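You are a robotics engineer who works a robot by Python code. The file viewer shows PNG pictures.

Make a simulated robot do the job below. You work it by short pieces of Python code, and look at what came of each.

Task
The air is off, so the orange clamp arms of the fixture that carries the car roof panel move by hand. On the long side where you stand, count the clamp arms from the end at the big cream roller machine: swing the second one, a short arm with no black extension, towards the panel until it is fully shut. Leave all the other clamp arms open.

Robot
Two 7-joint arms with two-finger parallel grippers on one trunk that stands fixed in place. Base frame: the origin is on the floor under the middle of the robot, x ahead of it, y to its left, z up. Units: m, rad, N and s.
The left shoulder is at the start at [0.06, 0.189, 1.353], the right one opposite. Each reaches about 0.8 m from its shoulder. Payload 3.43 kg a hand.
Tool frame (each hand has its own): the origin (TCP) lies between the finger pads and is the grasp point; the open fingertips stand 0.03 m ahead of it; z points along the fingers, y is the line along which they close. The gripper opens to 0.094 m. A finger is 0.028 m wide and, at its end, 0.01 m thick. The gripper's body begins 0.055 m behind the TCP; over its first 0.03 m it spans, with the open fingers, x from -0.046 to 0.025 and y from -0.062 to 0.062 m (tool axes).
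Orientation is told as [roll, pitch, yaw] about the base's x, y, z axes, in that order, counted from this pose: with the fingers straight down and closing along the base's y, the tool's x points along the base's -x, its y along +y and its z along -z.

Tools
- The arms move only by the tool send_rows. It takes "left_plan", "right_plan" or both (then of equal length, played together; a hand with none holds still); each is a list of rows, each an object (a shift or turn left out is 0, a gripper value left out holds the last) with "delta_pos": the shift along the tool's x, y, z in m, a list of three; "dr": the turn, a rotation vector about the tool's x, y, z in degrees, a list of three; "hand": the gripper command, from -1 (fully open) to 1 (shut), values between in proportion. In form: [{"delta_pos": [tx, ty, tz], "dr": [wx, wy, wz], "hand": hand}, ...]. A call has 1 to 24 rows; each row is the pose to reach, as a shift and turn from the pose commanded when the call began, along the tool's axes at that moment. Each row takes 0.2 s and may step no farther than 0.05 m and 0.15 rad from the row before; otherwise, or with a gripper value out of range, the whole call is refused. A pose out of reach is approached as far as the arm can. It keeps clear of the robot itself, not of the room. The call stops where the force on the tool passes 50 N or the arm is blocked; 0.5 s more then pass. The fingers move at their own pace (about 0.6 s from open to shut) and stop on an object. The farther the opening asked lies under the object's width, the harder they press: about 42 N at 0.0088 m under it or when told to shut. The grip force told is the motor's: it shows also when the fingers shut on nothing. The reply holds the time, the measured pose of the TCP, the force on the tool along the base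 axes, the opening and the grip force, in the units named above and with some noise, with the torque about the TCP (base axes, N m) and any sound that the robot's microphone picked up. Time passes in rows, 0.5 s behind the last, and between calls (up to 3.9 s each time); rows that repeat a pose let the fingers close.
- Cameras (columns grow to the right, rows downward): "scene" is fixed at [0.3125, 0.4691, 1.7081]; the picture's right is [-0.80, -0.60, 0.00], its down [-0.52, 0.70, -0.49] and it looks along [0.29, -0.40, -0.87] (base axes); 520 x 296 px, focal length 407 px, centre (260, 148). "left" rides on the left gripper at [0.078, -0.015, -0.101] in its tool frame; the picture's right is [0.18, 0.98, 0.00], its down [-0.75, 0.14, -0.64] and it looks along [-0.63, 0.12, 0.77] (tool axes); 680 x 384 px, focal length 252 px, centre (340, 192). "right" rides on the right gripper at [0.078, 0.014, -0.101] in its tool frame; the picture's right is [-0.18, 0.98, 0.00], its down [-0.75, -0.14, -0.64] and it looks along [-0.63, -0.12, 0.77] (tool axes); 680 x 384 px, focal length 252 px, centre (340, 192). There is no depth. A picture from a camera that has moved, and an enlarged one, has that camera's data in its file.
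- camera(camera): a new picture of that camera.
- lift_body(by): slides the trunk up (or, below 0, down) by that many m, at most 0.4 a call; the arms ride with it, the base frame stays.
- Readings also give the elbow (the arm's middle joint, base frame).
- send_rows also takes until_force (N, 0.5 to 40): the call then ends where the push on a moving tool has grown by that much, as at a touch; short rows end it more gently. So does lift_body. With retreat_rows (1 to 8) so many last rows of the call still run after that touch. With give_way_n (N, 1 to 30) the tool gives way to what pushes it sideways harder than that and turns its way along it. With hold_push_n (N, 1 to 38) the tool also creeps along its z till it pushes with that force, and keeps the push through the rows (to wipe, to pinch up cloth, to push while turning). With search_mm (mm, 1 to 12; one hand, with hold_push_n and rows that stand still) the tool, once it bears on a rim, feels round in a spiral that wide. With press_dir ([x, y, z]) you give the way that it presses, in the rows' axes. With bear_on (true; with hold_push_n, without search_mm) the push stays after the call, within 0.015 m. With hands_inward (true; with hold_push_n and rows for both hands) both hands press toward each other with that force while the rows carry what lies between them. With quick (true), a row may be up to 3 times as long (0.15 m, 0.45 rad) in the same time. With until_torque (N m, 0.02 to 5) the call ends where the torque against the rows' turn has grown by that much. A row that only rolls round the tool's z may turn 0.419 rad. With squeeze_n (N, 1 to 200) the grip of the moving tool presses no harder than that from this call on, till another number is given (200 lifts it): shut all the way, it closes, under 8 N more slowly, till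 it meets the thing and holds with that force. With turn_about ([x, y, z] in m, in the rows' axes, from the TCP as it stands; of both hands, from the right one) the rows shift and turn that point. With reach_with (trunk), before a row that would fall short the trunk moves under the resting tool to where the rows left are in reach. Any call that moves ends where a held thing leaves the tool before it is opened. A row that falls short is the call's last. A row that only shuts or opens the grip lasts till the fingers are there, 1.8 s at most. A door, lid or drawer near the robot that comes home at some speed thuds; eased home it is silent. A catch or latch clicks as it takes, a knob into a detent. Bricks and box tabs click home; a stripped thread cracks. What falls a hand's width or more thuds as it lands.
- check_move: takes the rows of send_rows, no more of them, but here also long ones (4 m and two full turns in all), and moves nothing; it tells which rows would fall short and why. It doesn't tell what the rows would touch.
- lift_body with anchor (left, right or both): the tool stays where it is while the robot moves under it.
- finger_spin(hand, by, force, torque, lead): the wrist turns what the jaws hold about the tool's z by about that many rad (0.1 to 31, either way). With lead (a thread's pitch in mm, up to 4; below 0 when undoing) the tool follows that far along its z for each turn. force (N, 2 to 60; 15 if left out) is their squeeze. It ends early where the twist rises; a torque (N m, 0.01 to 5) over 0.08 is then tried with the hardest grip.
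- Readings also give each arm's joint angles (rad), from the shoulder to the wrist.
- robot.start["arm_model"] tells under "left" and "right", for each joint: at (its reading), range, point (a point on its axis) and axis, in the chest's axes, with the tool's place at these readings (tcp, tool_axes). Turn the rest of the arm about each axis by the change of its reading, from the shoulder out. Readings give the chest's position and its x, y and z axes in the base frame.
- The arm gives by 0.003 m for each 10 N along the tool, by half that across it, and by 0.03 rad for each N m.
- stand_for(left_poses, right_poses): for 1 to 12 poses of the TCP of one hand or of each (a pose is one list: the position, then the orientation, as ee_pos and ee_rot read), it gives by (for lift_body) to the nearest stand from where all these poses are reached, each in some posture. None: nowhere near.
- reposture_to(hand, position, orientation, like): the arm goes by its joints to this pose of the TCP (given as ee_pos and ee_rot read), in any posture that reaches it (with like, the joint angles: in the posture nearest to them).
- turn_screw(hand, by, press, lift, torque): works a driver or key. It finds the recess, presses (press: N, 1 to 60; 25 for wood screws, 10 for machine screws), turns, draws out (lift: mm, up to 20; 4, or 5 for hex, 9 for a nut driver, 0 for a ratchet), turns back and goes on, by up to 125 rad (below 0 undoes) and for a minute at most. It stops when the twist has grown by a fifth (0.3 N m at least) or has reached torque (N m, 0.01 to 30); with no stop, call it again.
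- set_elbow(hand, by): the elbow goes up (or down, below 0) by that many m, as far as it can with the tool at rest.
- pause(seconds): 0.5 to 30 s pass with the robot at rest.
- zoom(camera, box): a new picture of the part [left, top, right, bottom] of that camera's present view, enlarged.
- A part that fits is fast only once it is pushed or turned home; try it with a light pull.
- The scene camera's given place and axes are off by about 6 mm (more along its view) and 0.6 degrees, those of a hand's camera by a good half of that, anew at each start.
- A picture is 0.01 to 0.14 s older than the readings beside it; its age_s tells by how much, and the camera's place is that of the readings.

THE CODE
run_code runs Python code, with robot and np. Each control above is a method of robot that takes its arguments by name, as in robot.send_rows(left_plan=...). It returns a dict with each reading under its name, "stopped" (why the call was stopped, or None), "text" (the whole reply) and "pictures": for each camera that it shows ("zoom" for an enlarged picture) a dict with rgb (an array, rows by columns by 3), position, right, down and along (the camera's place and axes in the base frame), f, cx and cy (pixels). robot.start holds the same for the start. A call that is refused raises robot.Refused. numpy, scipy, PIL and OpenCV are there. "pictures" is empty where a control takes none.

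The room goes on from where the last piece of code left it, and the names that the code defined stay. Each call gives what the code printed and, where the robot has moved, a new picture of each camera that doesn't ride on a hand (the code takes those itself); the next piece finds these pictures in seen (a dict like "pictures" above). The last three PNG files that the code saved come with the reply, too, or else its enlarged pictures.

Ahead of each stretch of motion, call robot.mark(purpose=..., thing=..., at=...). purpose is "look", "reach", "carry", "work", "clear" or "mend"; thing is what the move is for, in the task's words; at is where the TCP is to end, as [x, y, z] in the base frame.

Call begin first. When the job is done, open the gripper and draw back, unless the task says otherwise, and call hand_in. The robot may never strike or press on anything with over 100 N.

Request:
begin()

```text
The code runs in /workdir/runs/start0.
time: 0.0
left_ee_pos: [0.3344, 0.3738, 1.1625]
left_ee_rot: [-0.003, 0.003, 0.0]
left_wrist_force: [-0.4, 0.3, 0.3]
left_wrist_torque: [0.03, -0.02, -0.01]
left_grip_width: 0.0942
left_grip_force: 0.1
left_joint angles: [0.592, 0.319, 0.412, 1.967, 0.0, 0.442, -0.592]
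left_elbow: [0.2134, 0.2894, 1.5989]
right_ee_pos: [0.4119, -0.032, 1.1365]
right_ee_rot: [-0.002, 0.002, -0.001]
right_wrist_force: [-0.7, -0.4, 0.4]
right_wrist_torque: [-0.01, 0.01, -0.02]
right_grip_width: 0.094
right_grip_force: 0.0
right_joint angles: [-0.415, 0.387, 0.63, 1.578, 0.0, 0.545, 0.415]
right_elbow: [0.2559, -0.1054, 1.5538]
trunk travel left (down, up): [-0.925, 0.065]
chest position: [0.0019, 0.0005, 1.3525]
chest axes: [[1.0, 0.0004, -0.0014], [-0.0004, 1.0, -0.001], [0.0014, 0.001, 1.0]]
at 0 s; pictures: scene
```

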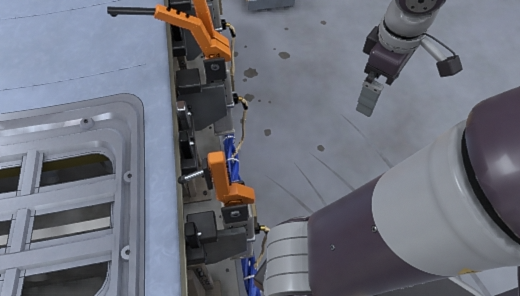

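```python
from PIL import Image
print(robot.start.keys())
print(robot.start['arm_model'])
def save(p,name,s=1):
    im=Image.fromarray(p['rgb'].astype('uint8'))
    if s!=1: im=im.resize((im.width*s,im.height*s),Image.LANCZOS)
    im.save(name)
pics={}
for c in ['scene','left','right']:
    r=robot.camera(camera=c); p=r['pictures'][c]; pics[c]=p
    print(c,{k:v for k,v in p.items() if k!='rgb'})
    save(p,c+'0.png',2 if c!='scene' else 3)
```

```text
dict_keys(['stopped', 'text', 'time', 'left_ee_pos', 'left_ee_rot', 'left_wrist_force', 'left_wrist_torque', 'left_grip_width', 'left_grip_force', 'left_joint angles', 'left_elbow', 'right_ee_pos', 'right_ee_rot', 'right_wrist_force', 'right_wrist_torque', 'right_grip_width', 'right_grip_force', 'right_joint angles', 'right_elbow', 'trunk travel left (down, up)', 'chest position', 'chest axes', 'pictures', 'arm_model'])
{'left': {'at': [0.59184, 0.31974, 0.4119, 1.96751, 0.00035, 0.44227, -0.59167], 'range': [[-2.25147, 2.25147], [-0.31416, 2.70526], [-0.45379, 1.65806], [0.03491, 2.56563], [-2.86234, 2.86234], [-2.00713, 0.95993], [-3.00197, 3.00197]], 'point': [[0.0582, 0.1876, -0.0993], [0.0581, 0.1875, 0.0007], [0.0993, 0.2152, 0.1515], [0.2086, 0.2886, 0.2467], [0.2655, 0.3268, 0.1834], [0.3311, 0.371, 0.0174], [0.3312, 0.371, -0.0526]], 'axis': [[-0.0014, -0.001, 1.0], [-0.5579, 0.8299, 0.0001], [-0.5579, 0.8299, 0.0001], [-0.5579, 0.8299, 0.0001], [-0.3567, -0.2398, 0.9029], [-0.5581, 0.8298, -0.0001], [-0.0017, -0.0011, 1.0]], 'slides': [False, False, False, False, False, False, False], 'tcp': [0.3314, 0.3712, -0.1876], 'tool_axes': [[-1.0, -0.0004, -0.0017], [-0.0004, 1.0, 0.0011], [0.0017, 0.0011, -1.0]]}, 'right': {'at': [-0.41539, 0.38729, 0.63006, 1.57865, -0.00035, 0.54524, 0.41539], 'range': [[-2.25147, 2.25147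], [-0.31416, 2.70526], [-0.45379, 1.65806], [0.03491, 2.56563], [-2.86234, 2.86234], [-2.00713, 0.95993], [-3.00197, 3.00197]], 'point': [[0.0582, -0.1901, -0.0997], [0.0581, -0.1902, 0.0003], [0.1128, -0.1661, 0.1474], [0.2529, -0.1043, 0.2016], [0.3212, -0.0742, 0.1457], [0.4088, -0.0355, -0.0114], [0.4089, -0.0354, -0.0814]], 'axis': [[0.0014, 0.001, -1.0], [-0.4036, 0.9149, 0.0004], [-0.4036, 0.9149, 0.0004], [-0.4036, 0.9149, 0.0004], [0.4759, 0.2103, -0.854], [-0.4039, 0.9148, 0.0002], [0.0018, 0.001, -1.0]], 'slides': [False, False, False, False, False, False, False], 'tcp': [0.4091, -0.0353, -0.2164], 'tool_axes': [[-1.0, -0.0004, -0.0018], [-0.0004, 1.0, 0.001], [0.0018, 0.001, -1.0]]}}
scene {'position': array([0.3125, 0.4691, 1.7081]), 'right': array([-0.8034, -0.5955,  0.    ]), 'down': array([-0.5185,  0.6995, -0.4917]), 'along': array([ 0.2928, -0.3951, -0.8707]), 'f': 406.6, 'cx': 260.0, 'cy': 148.0, 'age_s': 0.088}
left {'position': array([0.2573, 0.3578, 1.2644]), 'right': array([-0.185 ,  0.9828, -0.0014]), 'down': array([0.7549, 0.143 , 0.6401]), 'along': array([ 0.6292,  0.1173, -0.7683]), 'f': 251.5, 'cx': 340.0, 'cy': 192.0, 'age_s': 0.078}
right {'position': array([ 0.3343, -0.0175,  1.2373]), 'right': array([ 0.1824,  0.9833, -0.0012]), 'down': array([ 0.7539, -0.1391,  0.6421]), 'along': array([ 0.6311, -0.1181, -0.7666]), 'f': 251.5, 'cx': 340.0, 'cy': 192.0, 'age_s': 0.101}
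at 0 s; pictures: scene0.png, left0.png, right0.png
```

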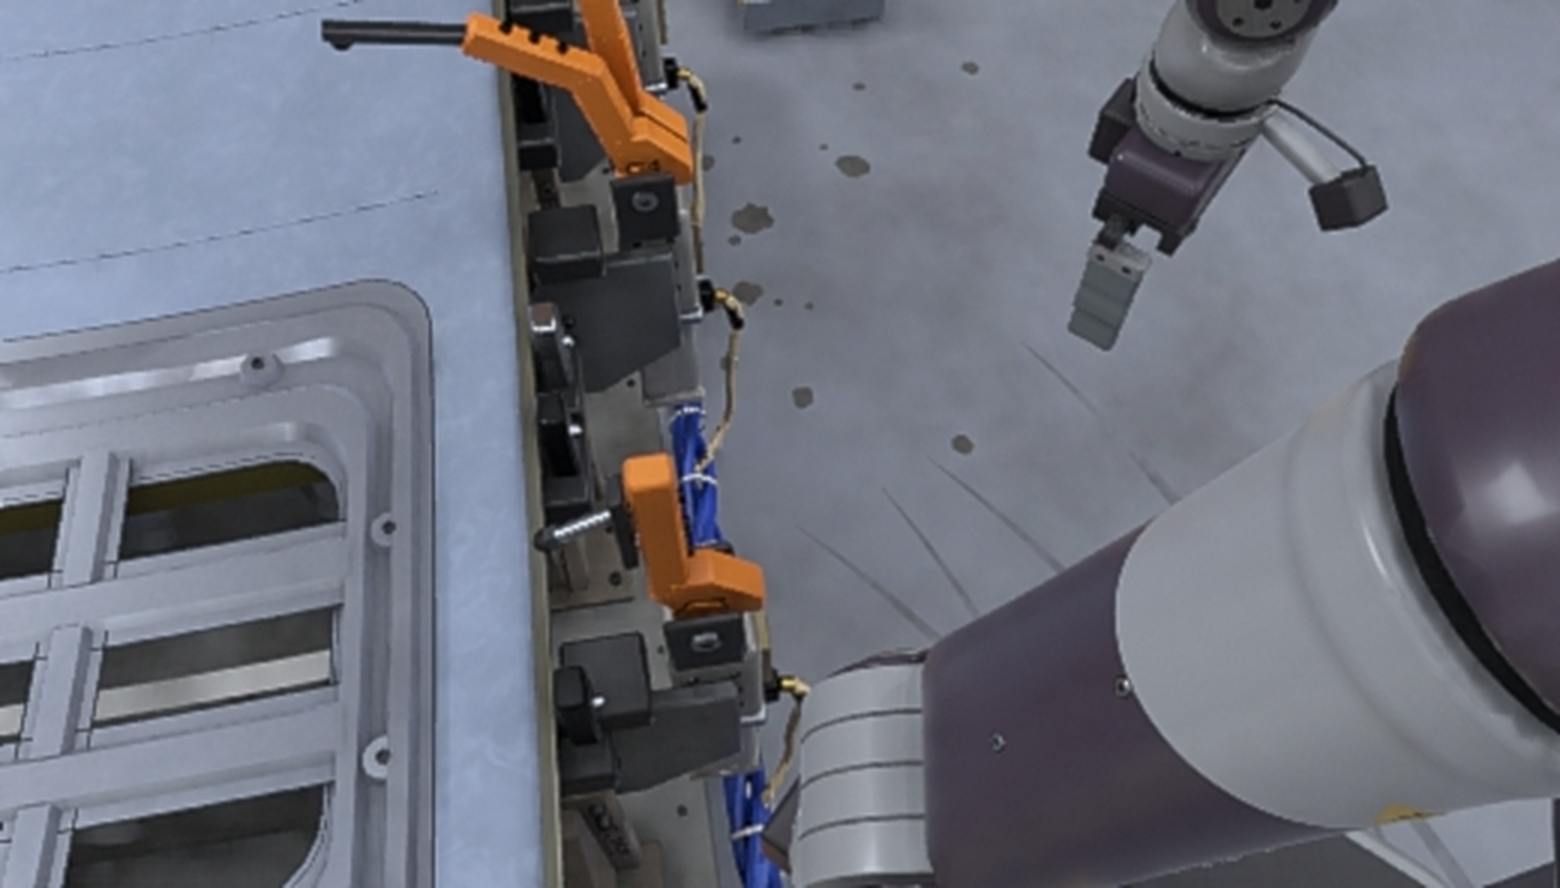

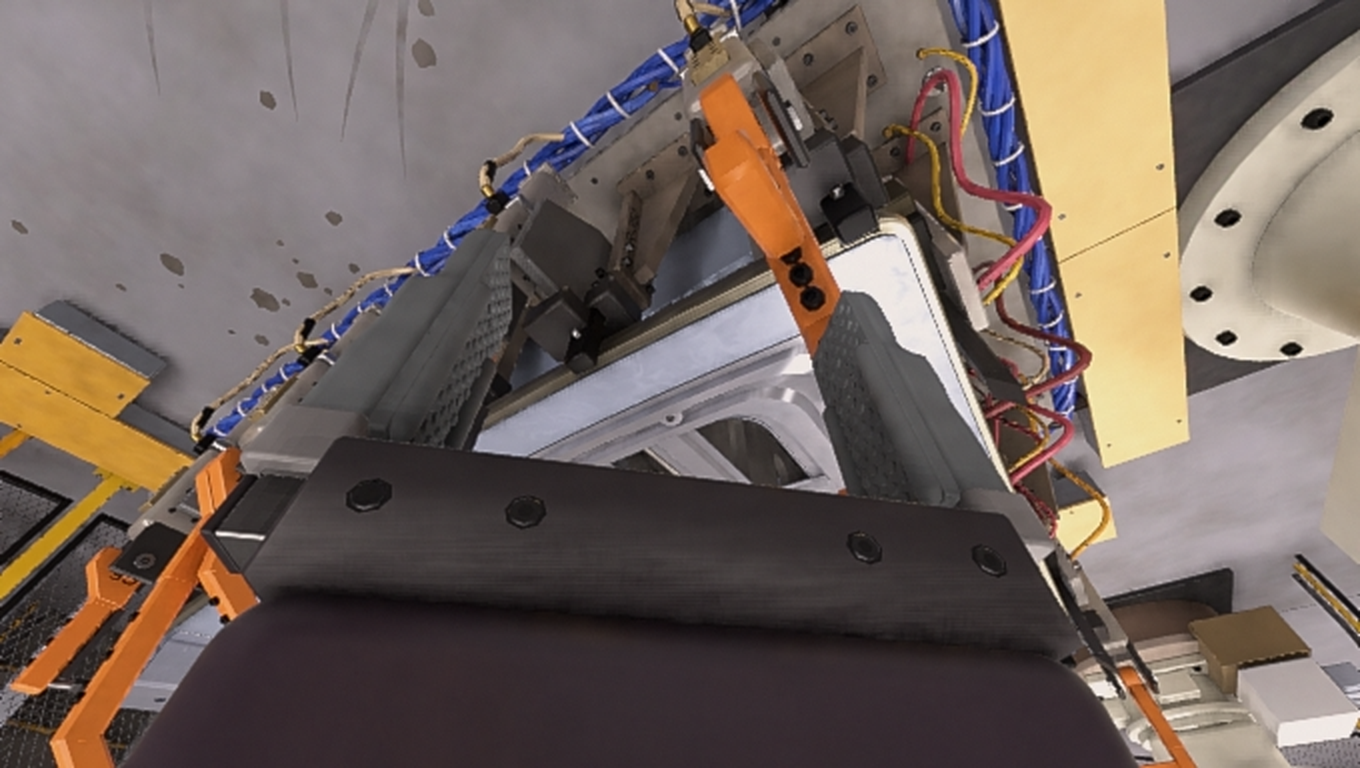

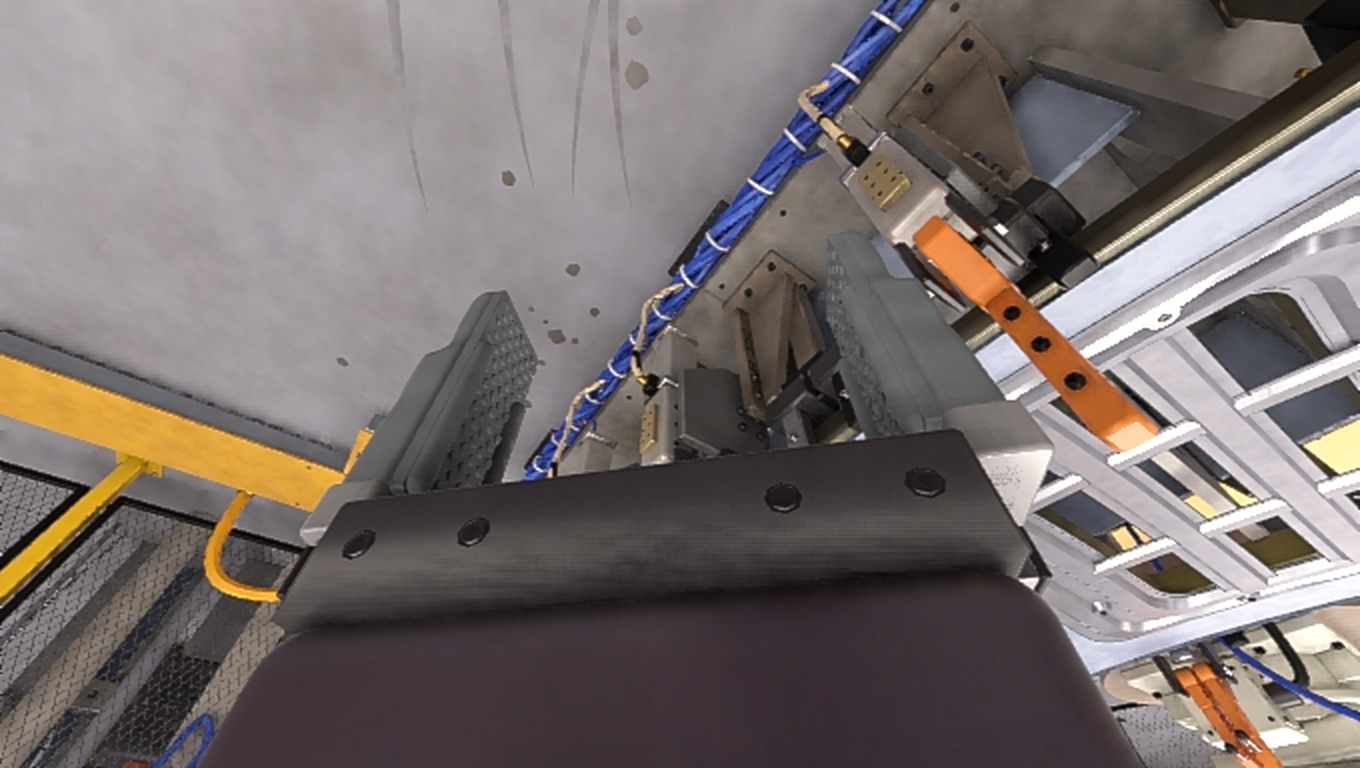

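```python
z={}
def zoom(c,box,name,rot=False):
    r=robot.zoom(camera=c,box=box); p=r['pictures']['zoom']; z[name]=p
    print(name,p['rgb'].shape,{k:v for k,v in p.items() if k!='rgb'})
    save(p,name+'.png')
    return p
zoom('scene',[160,135,290,275],'s1')
zoom('right',[420,50,620,250],'r1')
zoom('left',[290,0,490,200],'l1')
```

```text
s1 (296, 520, 3) {'position': array([0.3125, 0.4691, 1.7081]), 'right': array([-0.8034, -0.5955,  0.    ]), 'down': array([-0.5185,  0.6995, -0.4917]), 'along': array([ 0.2928, -0.3951, -0.8707]), 'f': 859.7, 'cx': 334.0, 'cy': 27.5, 'age_s': 0.088}
r1 (384, 680, 3) {'position': array([ 0.3343, -0.0175,  1.2373]), 'right': array([ 0.1824,  0.9833, -0.0012]), 'down': array([ 0.7539, -0.1391,  0.6421]), 'along': array([ 0.6311, -0.1181, -0.7666]), 'f': 482.8, 'cx': 27.2, 'cy': 272.6, 'age_s': 0.101}
l1 (384, 680, 3) {'position': array([0.2573, 0.3578, 1.2644]), 'right': array([-0.185 ,  0.9828, -0.0014]), 'down': array([0.7549, 0.143 , 0.6401]), 'along': array([ 0.6292,  0.1173, -0.7683]), 'f': 482.8, 'cx': 244.0, 'cy': 368.6, 'age_s': 0.078}
at 0 s; pictures: s1.png, r1.png, l1.png
```

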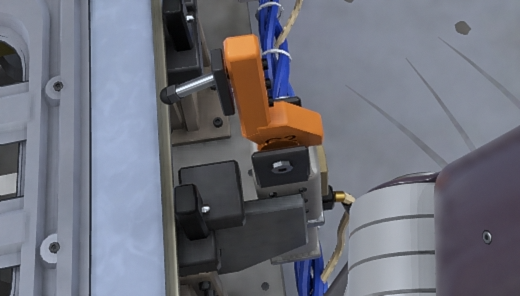

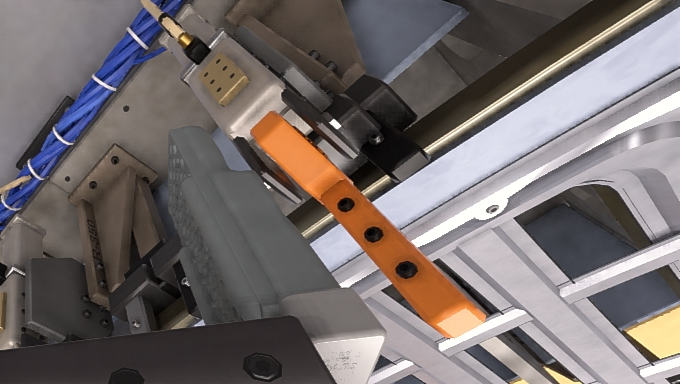

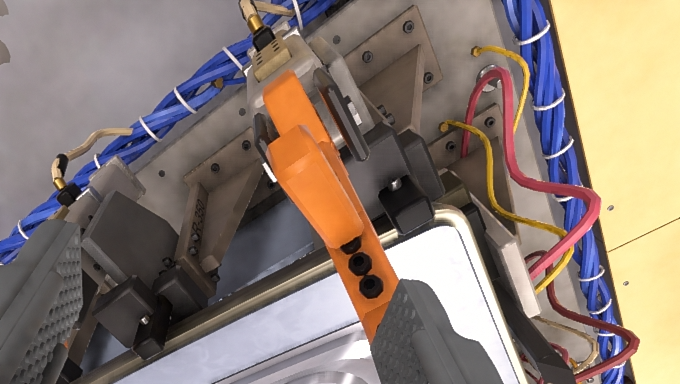

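```python
def zoom(c,box,name,s=2):
    r=robot.zoom(camera=c,box=box); p=r['pictures']['zoom']; z[name]=p
    print(name,p['rgb'].shape,p['f'],p['cx'],p['cy'])
    save(p,name+'.png',s)
    return p
zoom('scene',[155,145,295,225],'s2',3)
zoom('scene',[155,190,295,270],'s3',3)
zoom('right',[410,90,650,240],'r2',2)
```

```text
s2 (296, 520, 3) 1504.5 389.5 11.1
s3 (296, 520, 3) 1504.5 389.5 -155.4
r2 (384, 680, 3) 643.7 -146.4 261.1
at 0 s; pictures: s2.png, s3.png, r2.png
```

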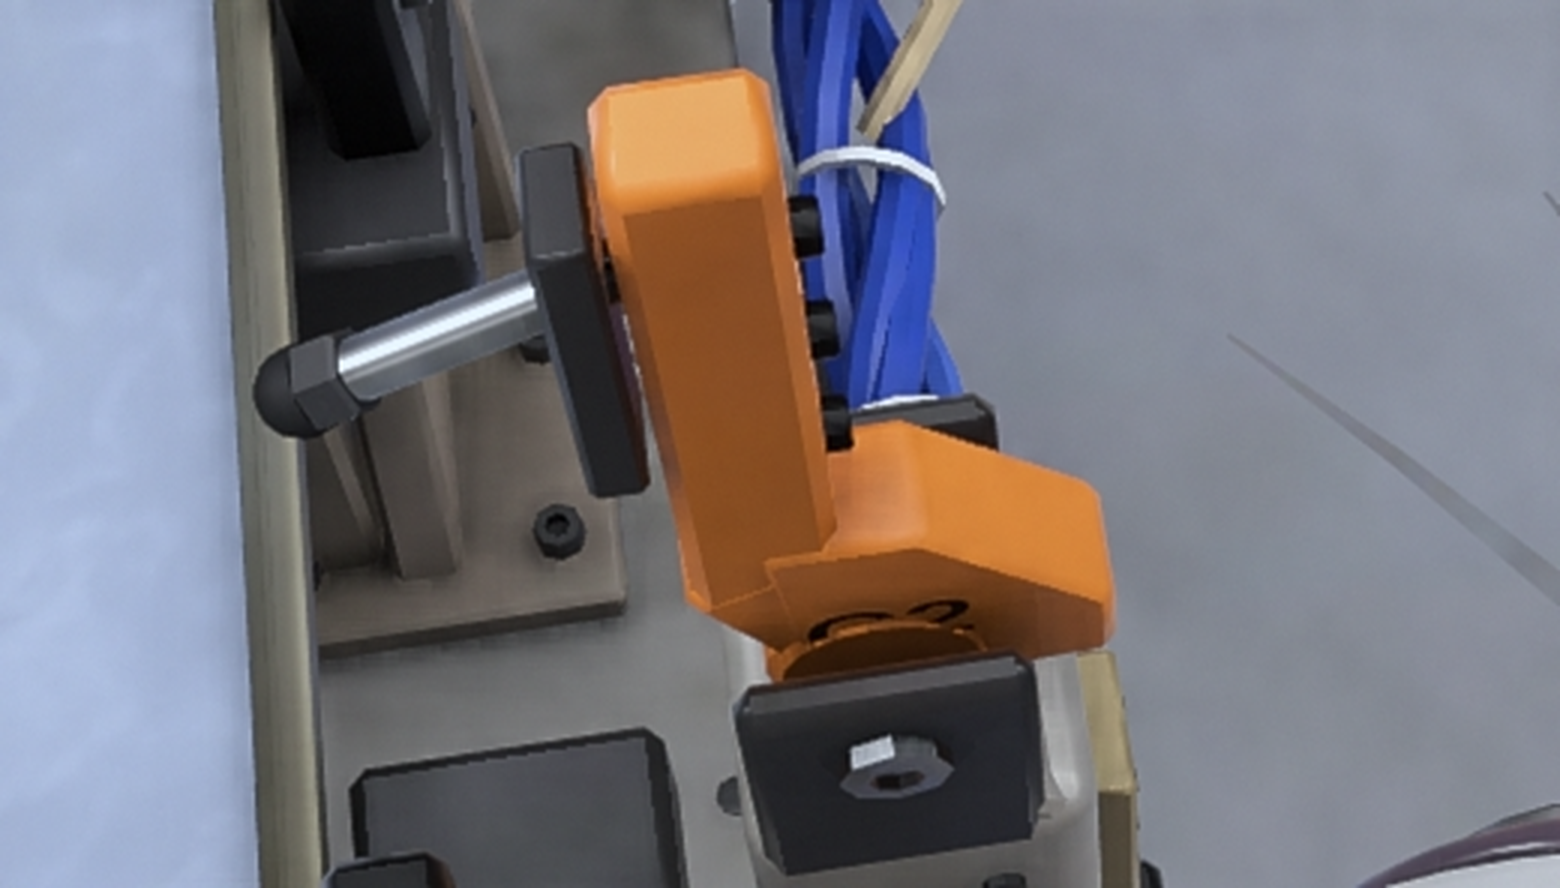

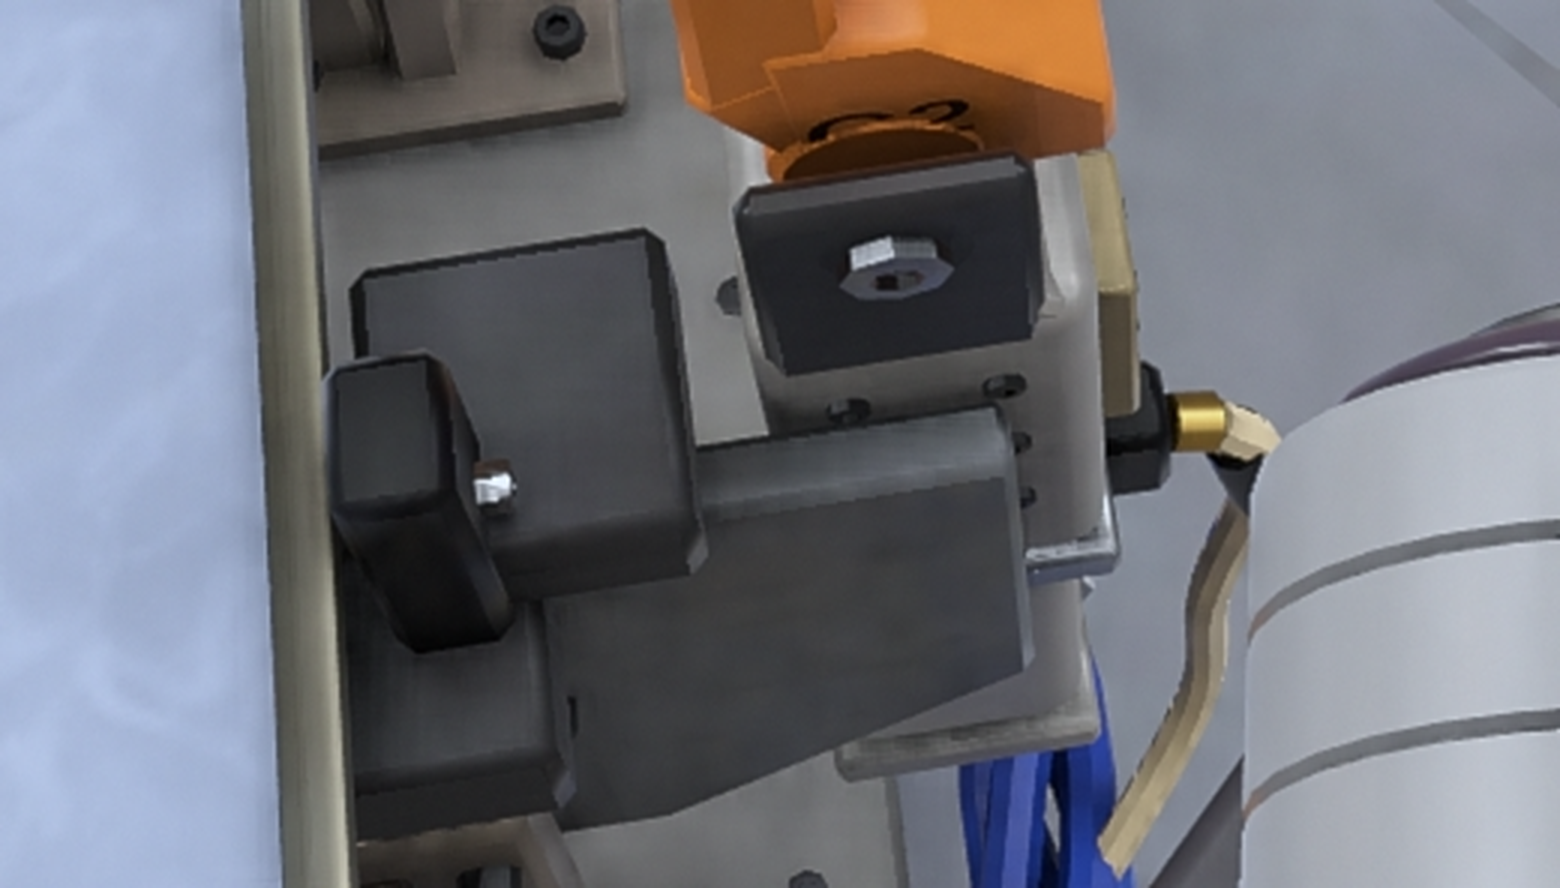

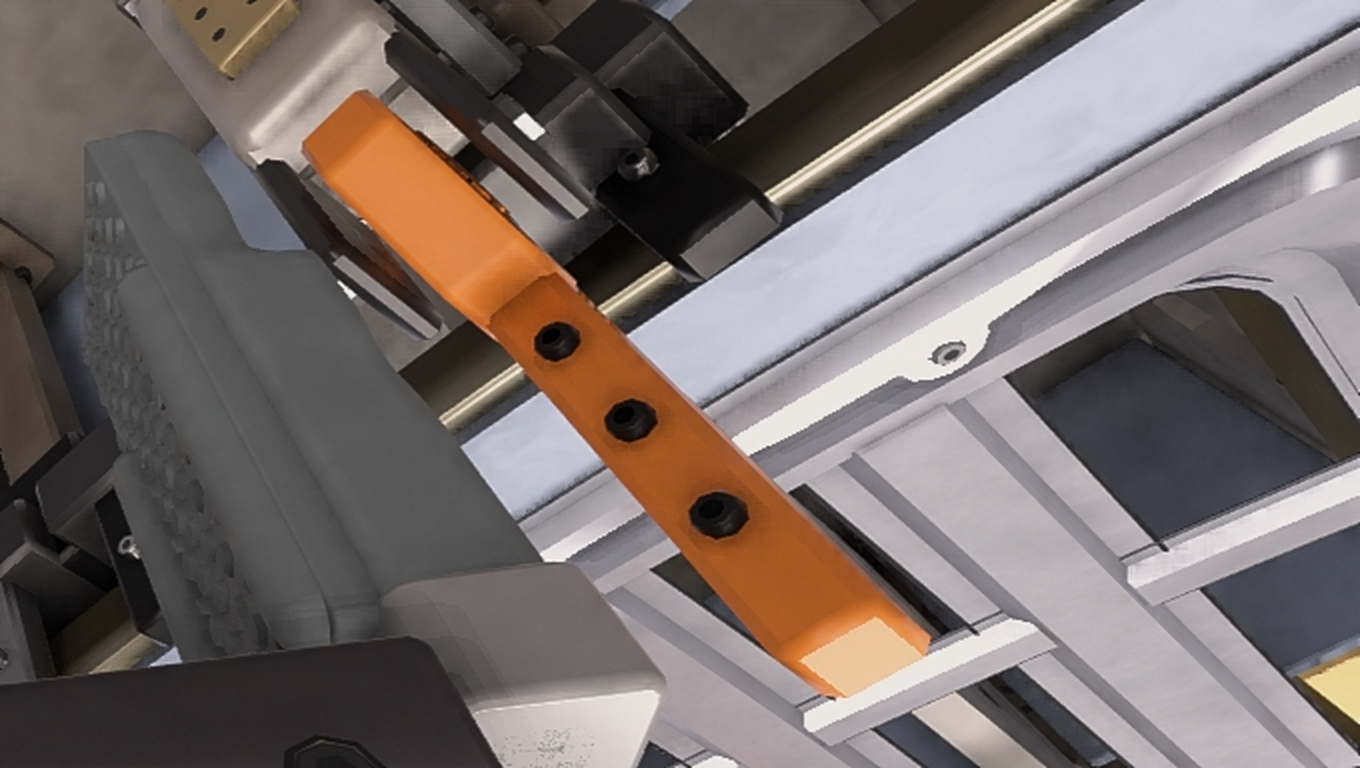

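```python
def ray(p,u,v,s=1):
    u=(u+0.5)/s-0.5 if False else u/s; v=v/s
    d=p['along']+p['right']*(u-p['cx'])/p['f']+p['down']*(v-p['cy'])/p['f']
    return np.array(p['position']),d/np.linalg.norm(d)
def tri(*rays):
    A=np.zeros((3,3));b=np.zeros(3)
    for o,d in rays:
        M=np.eye(3)-np.outer(d,d);A+=M;b+=M@o
    x=np.linalg.solve(A,b)
    return x,[float(np.linalg.norm(np.cross(x-o,d))) for o,d in rays]
def proj(p,X,s=1):
    d=np.array(X)-p['position'];zz=d@p['along']
    return np.array([p['cx']+p['f']*(d@p['right'])/zz,p['cy']+p['f']*(d@p['down'])/zz])*s
np.set_printoptions(precision=4,suppress=True)
C={'tip':(('s2',682,135),(862,660)),
'b1':(('s2',815,227),(716,510)),'b2':(('s2',829,328),(628,416)),'b3':(('s2',845,422),(554,338)),
'piv':(('s2',895,768),(530,125)),
'screw':(('s3',500,487),(635,163)),
'heel':(('s2',1100,560),(335,130)),
'blocktop':(('s3',385,430),(733,240)),
'brass':(('s3',1120,270),(250,20)),
}
P={}
for k,((n,u,v),(u2,v2)) in C.items():
    P[k],e=tri(ray(z[n],u,v,3),ray(z['r2'],u2,v2,2));print(k,P[k],np.round(e,4))
print(tri(ray(pics['scene'],376,758,3),ray(z['r2'],948,353,2)))
print(tri(ray(pics['scene'],376,758,3),ray(pics['left'],673,417,2)))
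print(tri(ray(pics['scene'],376,758,3),ray(pics['left'],673,417,2),ray(z['r2'],948,353,2)))
print(tri(ray(z['s3'],500,487,3),ray(pics['left'],577,335,2),ray(z['r2'],635,163,2)))
```

```text
tip [0.6052 0.2191 1.0162] [0.0044 0.0044]
b1 [0.5905 0.2049 0.9742] [0.0037 0.0037]
b2 [0.5907 0.2052 0.9315] [0.0036 0.0036]
b3 [0.5905 0.2052 0.8892] [0.0039 0.0039]
piv [0.5625 0.2334 0.8004] [0.0046 0.0046]
screw [0.6161 0.3101 0.7451] [0.0049 0.0049]
heel [0.5561 0.1684 0.7952] [0.0032 0.0032]
blocktop [0.6282 0.323  0.7931] [0.0045 0.0045]
brass [0.5511 0.1726 0.6887] [0.0062 0.0062]
(array([0.7192, 0.4505, 0.7668]), [0.0050516080377612385, 0.005051608037761282])
(array([0.7161, 0.4434, 0.7706]), [0.009583251502590177, 0.009583251502590241])
(array([0.7163, 0.4432, 0.773 ]), [0.010255111984409461, 0.009107045320558631, 0.0028600773779310098])
(array([0.614 , 0.3047, 0.7563]), [0.010381263222504308, 0.008350856308112477, 0.002471069448745637])
at 0 s; pictures: none, as the robot has not moved
```

```python
def onplane(r,n,c):
    o,d=r;t=(c-np.dot(n,o))/np.dot(n,d);return o+t*d
Z=np.array([0,0,1.])
# panel edge directions
for zz in [0.77]:
    e1=onplane(ray(pics['scene'],497,80,3),Z,zz);e2=onplane(ray(pics['scene'],543,880,3),Z,zz)
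    print(e1,e2,np.degrees(np.arctan2(*(e2-e1)[1::-1])))
    e1=onplane(ray(z['r2'],465,445,2),Z,zz);e2=onplane(ray(z['r2'],1130,0,2),Z,zz)
    print(e1,e2,np.degrees(np.arctan2(*(e2-e1)[1::-1])))
    e1=onplane(ray(pics['left'],480,432,2),Z,zz);e2=onplane(ray(pics['left'],875,237,2),Z,zz)
    print(e1,e2,np.degrees(np.arctan2(*(e2-e1)[1::-1])))
# sunroof frame edge
e1=onplane(ray(pics['scene'],432,340,3),Z,.77);e2=onplane(ray(pics['scene'],433,880,3),Z,.77)
print(e1,e2,np.degrees(np.arctan2(*(e2-e1)[1::-1])))
# cheek plate top edge, block edges
for (u1,v1,u2,v2,zz) in [(750,195,1020,160,.83),(790,372,1030,335,.77),(365,272,650,230,.74),(700,450,995,410,.72),(715,520,1005,478,.72),(320,160,620,110,.4)]:
    e1=onplane(ray(z['s3'],u1,v1,3),Z,zz);e2=onplane(ray(z['s3'],u2,v2,3),Z,zz)
    print(e1,e2,np.degrees(np.arctan2(*(e1-e2)[1::-1])))
```

```text
[ 1.1339 -0.1343  0.77  ] [0.5488 0.4428 0.77  ] 135.39709111821168
[0.7363 0.2545 0.77  ] [0.5737 0.4483 0.77  ] 130.0015141683867
[0.7994 0.176  0.77  ] [0.4315 0.5939 0.77  ] 131.3551650415522
[0.9534 0.1467 0.77  ] [0.6137 0.4909 0.77  ] 134.61829135383164
[0.5839 0.248  0.83  ] [0.5438 0.2087 0.83  ] 44.424038434164906
[0.5698 0.2592 0.77  ] [0.5332 0.2217 0.77  ] 45.70982488434815
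[0.6698 0.2913 0.74  ] [0.6246 0.2453 0.74  ] 45.47248543429353
[0.5884 0.2743 0.72  ] [0.5406 0.2273 0.72  ] 44.555809456705504
[0.5754 0.2848 0.72  ] [0.5291 0.2385 0.72  ] 45.029340673366676
[0.8306 0.2098 0.4   ] [0.7669 0.142  0.4   ] 46.77578338235424
at 0 s; pictures: none, as the robot has not moved
```

```python
n=np.array([1,1,0])/2**.5; a=np.array([-1,1,0])/2**.5
for k,v in P.items(): print(k,'n %.4f a %.4f z %.4f'%(v@n,v@a,v[2]))
a0=P['tip']@a
def pl(name,u,v,da=0,s=3):
    X=onplane(ray(z[name],u,v,s),a,a0+da);return np.array([X@n,X[2]])
for k,(u,v,da) in dict(pin_tip=(255,392,0),pin_c=(300,392,0),pin_base=(540,305,0),top_in=(612,200,.012),top_out=(765,185,.012),bot_in=(690,598,.012),bot_out=(833,530,.012),plate_top=(555,255,.015),plate_bot=(620,495,.015),heel1=(1112,610,.015),heel2=(915,550,.015),piv=(895,770,.035)).items():
    print(k,pl('s2',u,v,da))
zoom('scene',[95,0,255,90],'s4',3)
zoom('left',[0,200,200,384],'l2',2)
zoom('left',[480,250,680,384],'l3',2)
```

```text
tip n 0.5829 a -0.2730 z 1.0162
b1 n 0.5625 a -0.2726 z 0.9742
b2 n 0.5628 a -0.2726 z 0.9315
b3 n 0.5626 a -0.2725 z 0.8892
piv n 0.5627 a -0.2327 z 0.8004
screw n 0.6549 a -0.2164 z 0.7451
heel n 0.5123 a -0.2741 z 0.7952
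blocktop n 0.6726 a -0.2158 z 0.7931
brass n 0.5117 a -0.2676 z 0.6887
pin_tip [0.671  0.9283]
pin_c [0.6629 0.9258]
pin_base [0.6143 0.9489]
top_in [0.5954 1.0091]
top_out [0.5688 1.0073]
bot_in [0.5984 0.8291]
bot_out [0.5668 0.8541]
plate_top [0.607  0.9971]
plate_bot [0.6067 0.8921]
heel1 [0.5102 0.7979]
heel2 [0.5507 0.8451]
piv [0.561  0.7732]
s4 (296, 520, 3) 1321.5 536.2 481.0
l2 (384, 680, 3) 524.8 709.6 -16.7
l3 (384, 680, 3) 720.6 -294.3 -166.2
at 0 s; pictures: s4.png, l2.png, l3.png
```

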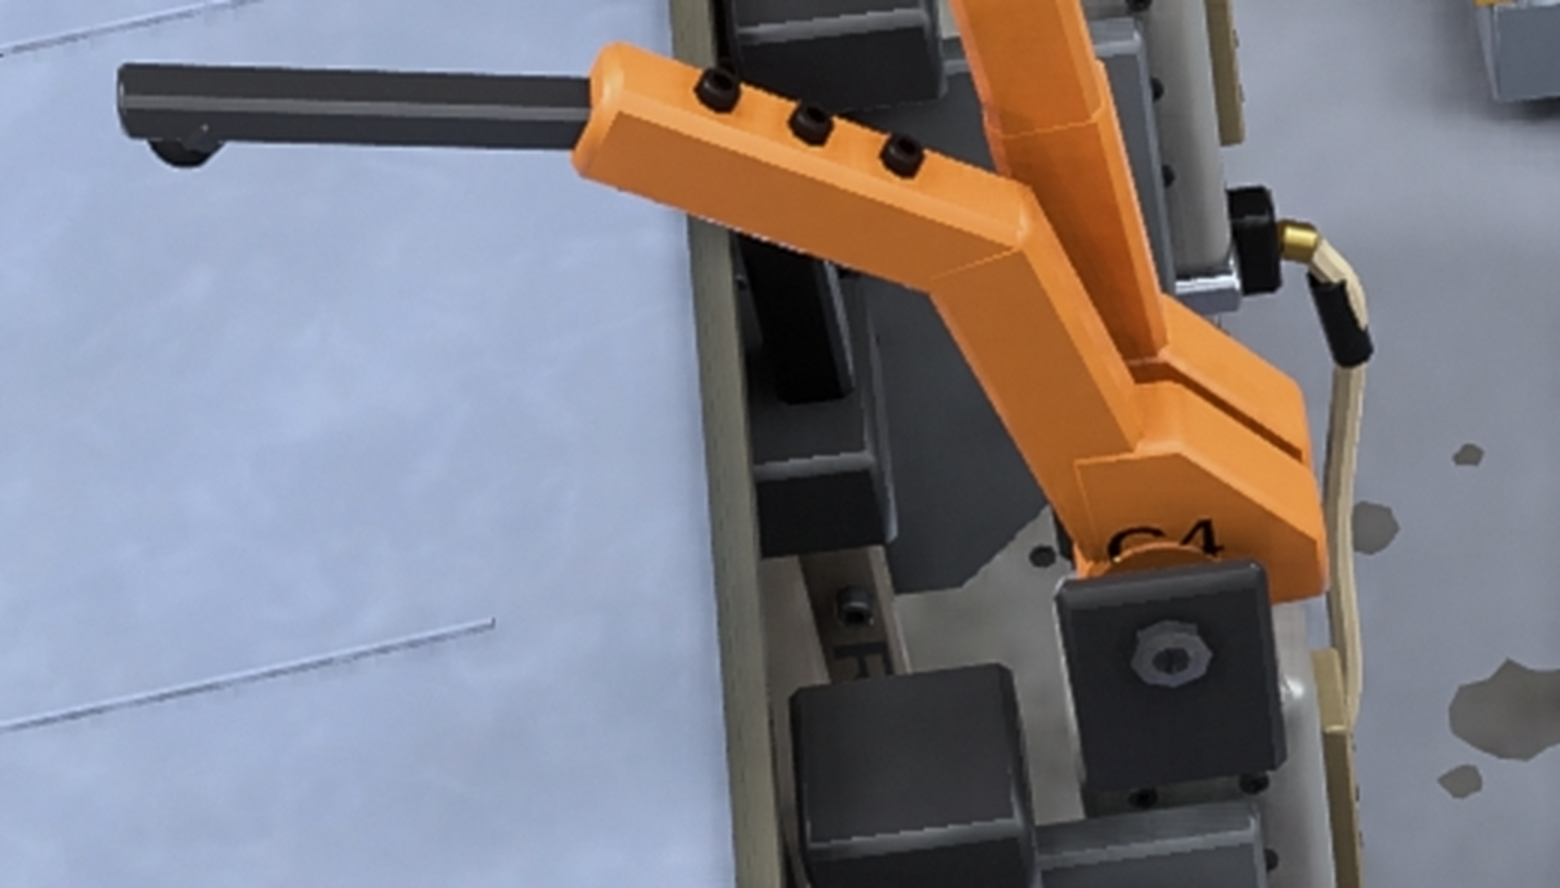

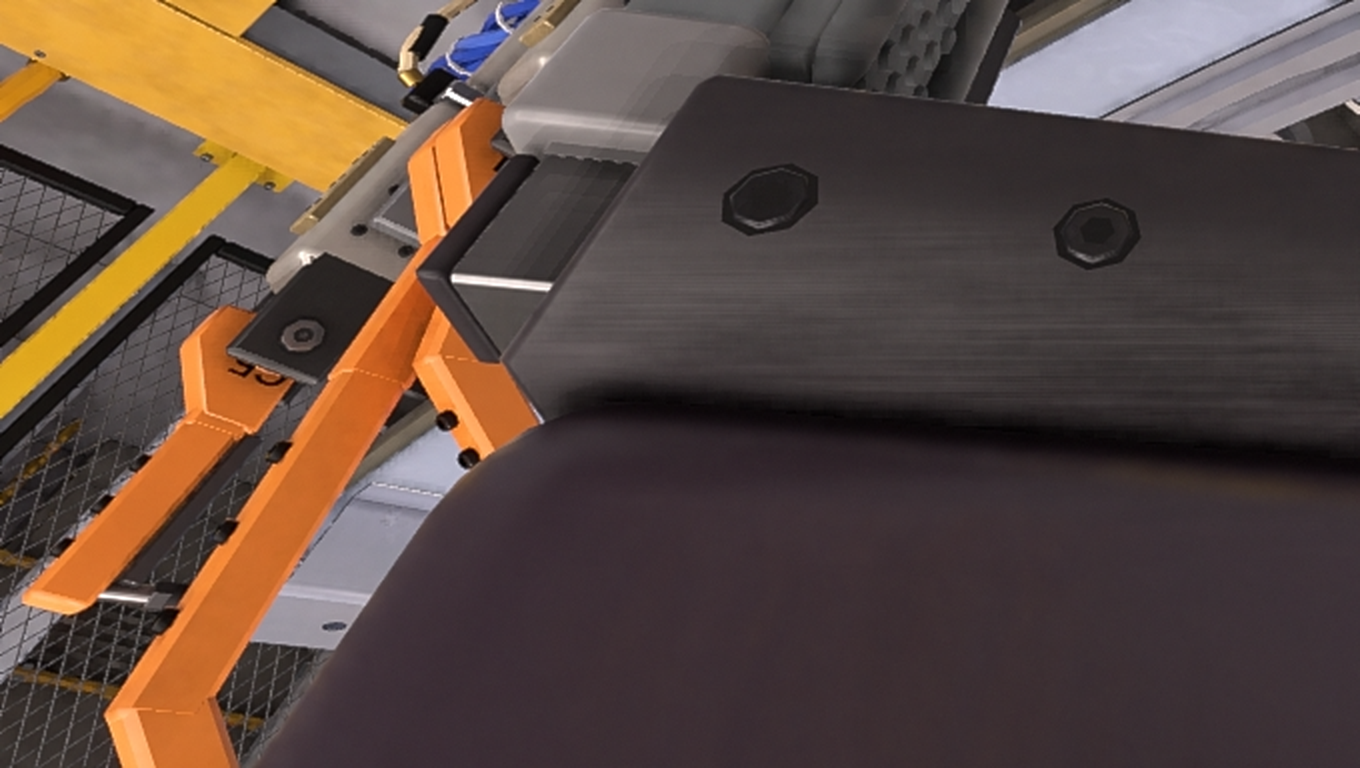

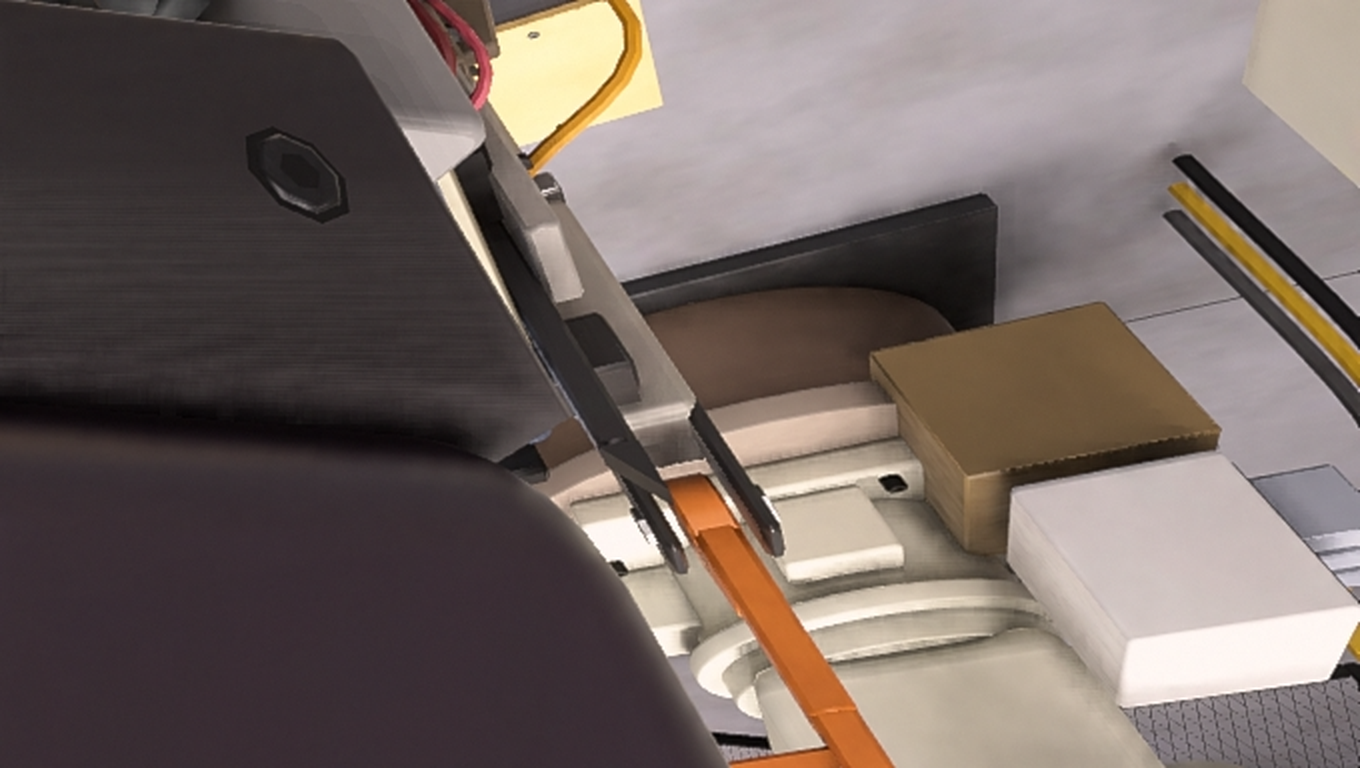

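```python
import cv2
def crop(c,u,v,half=None):
    # 6x enlarged picture around (u,v) of the camera's present view
    W,H=(520,296) if c=='scene' else (680,384)
    w,h=W/6,H/6
    l=min(max(u-w/2,0),W-w);t=min(max(v-h/2,0),H-h)
    p=robot.zoom(camera=c,box=[l,t,l+w,t+h])['pictures']['zoom'];return p
def tobase(p,q,u,v):
    # pixel in zoom p -> pixel in full picture q
    return np.array([(u-p['cx'])/p['f']*q['f']+q['cx'],(v-p['cy'])/p['f']*q['f']+q['cy']])
def fromb(p,q,u,v): return tobase(q,p,u,v)
st={'A':{'scene':(962/3,443/3),'right':(508/2,178/2),'left':(267/2,100/2)},
'B':{'scene':(802/3,396/3),'right':(572/2,269/2),'left':(333/2,217/2)},
'C':{'scene':(750/3,293/3),'left':(307/2,279/2)},
'D':{'scene':(752/3,218/3),'left':(264/2,299/2)},
'E':{'scene':(852/3,165/3),'left':(172/2,264/2)},
'F':{'scene':(970/3,68/3),'right':(342/2,361/2),'left':(19/2,227/2)},
'G':{'right':(637/2,75/2),'left':(423/2,52/2)},
'H':{'right':(633/2,25/2),'left':(427/2,7/2)}}
for k,v in st.items():
    print(k,[(c,onplane(ray(pics[c],*uv),Z,0)[:2]) for c,uv in v.items()])
zoom('scene',[330,20,480,125],'s5',3)
zoom('right',[500,130,610,250],'r3',2)
zoom('left',[200,70,400,230],'l4',2)
```

```text
A [('scene', array([ 0.6527, -0.4819])), ('right', array([ 0.6469, -0.4952])), ('left', array([ 0.6549, -0.5053]))]
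B [('scene', array([ 0.9118, -0.4004])), ('right', array([ 0.9028, -0.4205])), ('left', array([ 0.9105, -0.427 ]))]
C [('scene', array([ 1.1071, -0.516 ])), ('left', array([ 1.1118, -0.5423]))]
D [('scene', array([ 1.2049, -0.6506])), ('left', array([ 1.2029, -0.6818]))]
E [('scene', array([ 1.1324, -0.8606])), ('left', array([ 1.1317, -0.8926]))]
F [('scene', array([ 1.0903, -1.2018])), ('right', array([ 1.072 , -1.2195])), ('left', array([ 1.0904, -1.2371]))]
G [('right', array([ 0.4967, -0.1419])), ('left', array([ 0.4968, -0.1514]))]
H [('right', array([ 0.4111, -0.1293])), ('left', array([ 0.4159, -0.133 ]))]
s5 (296, 520, 3) 1146.3 -148.8 360.8
r3 (384, 680, 3) 804.7 -348.0 198.4
l4 (384, 680, 3) 603.5 436.0 292.8
at 0 s; pictures: s5.png, r3.png, l4.png
```

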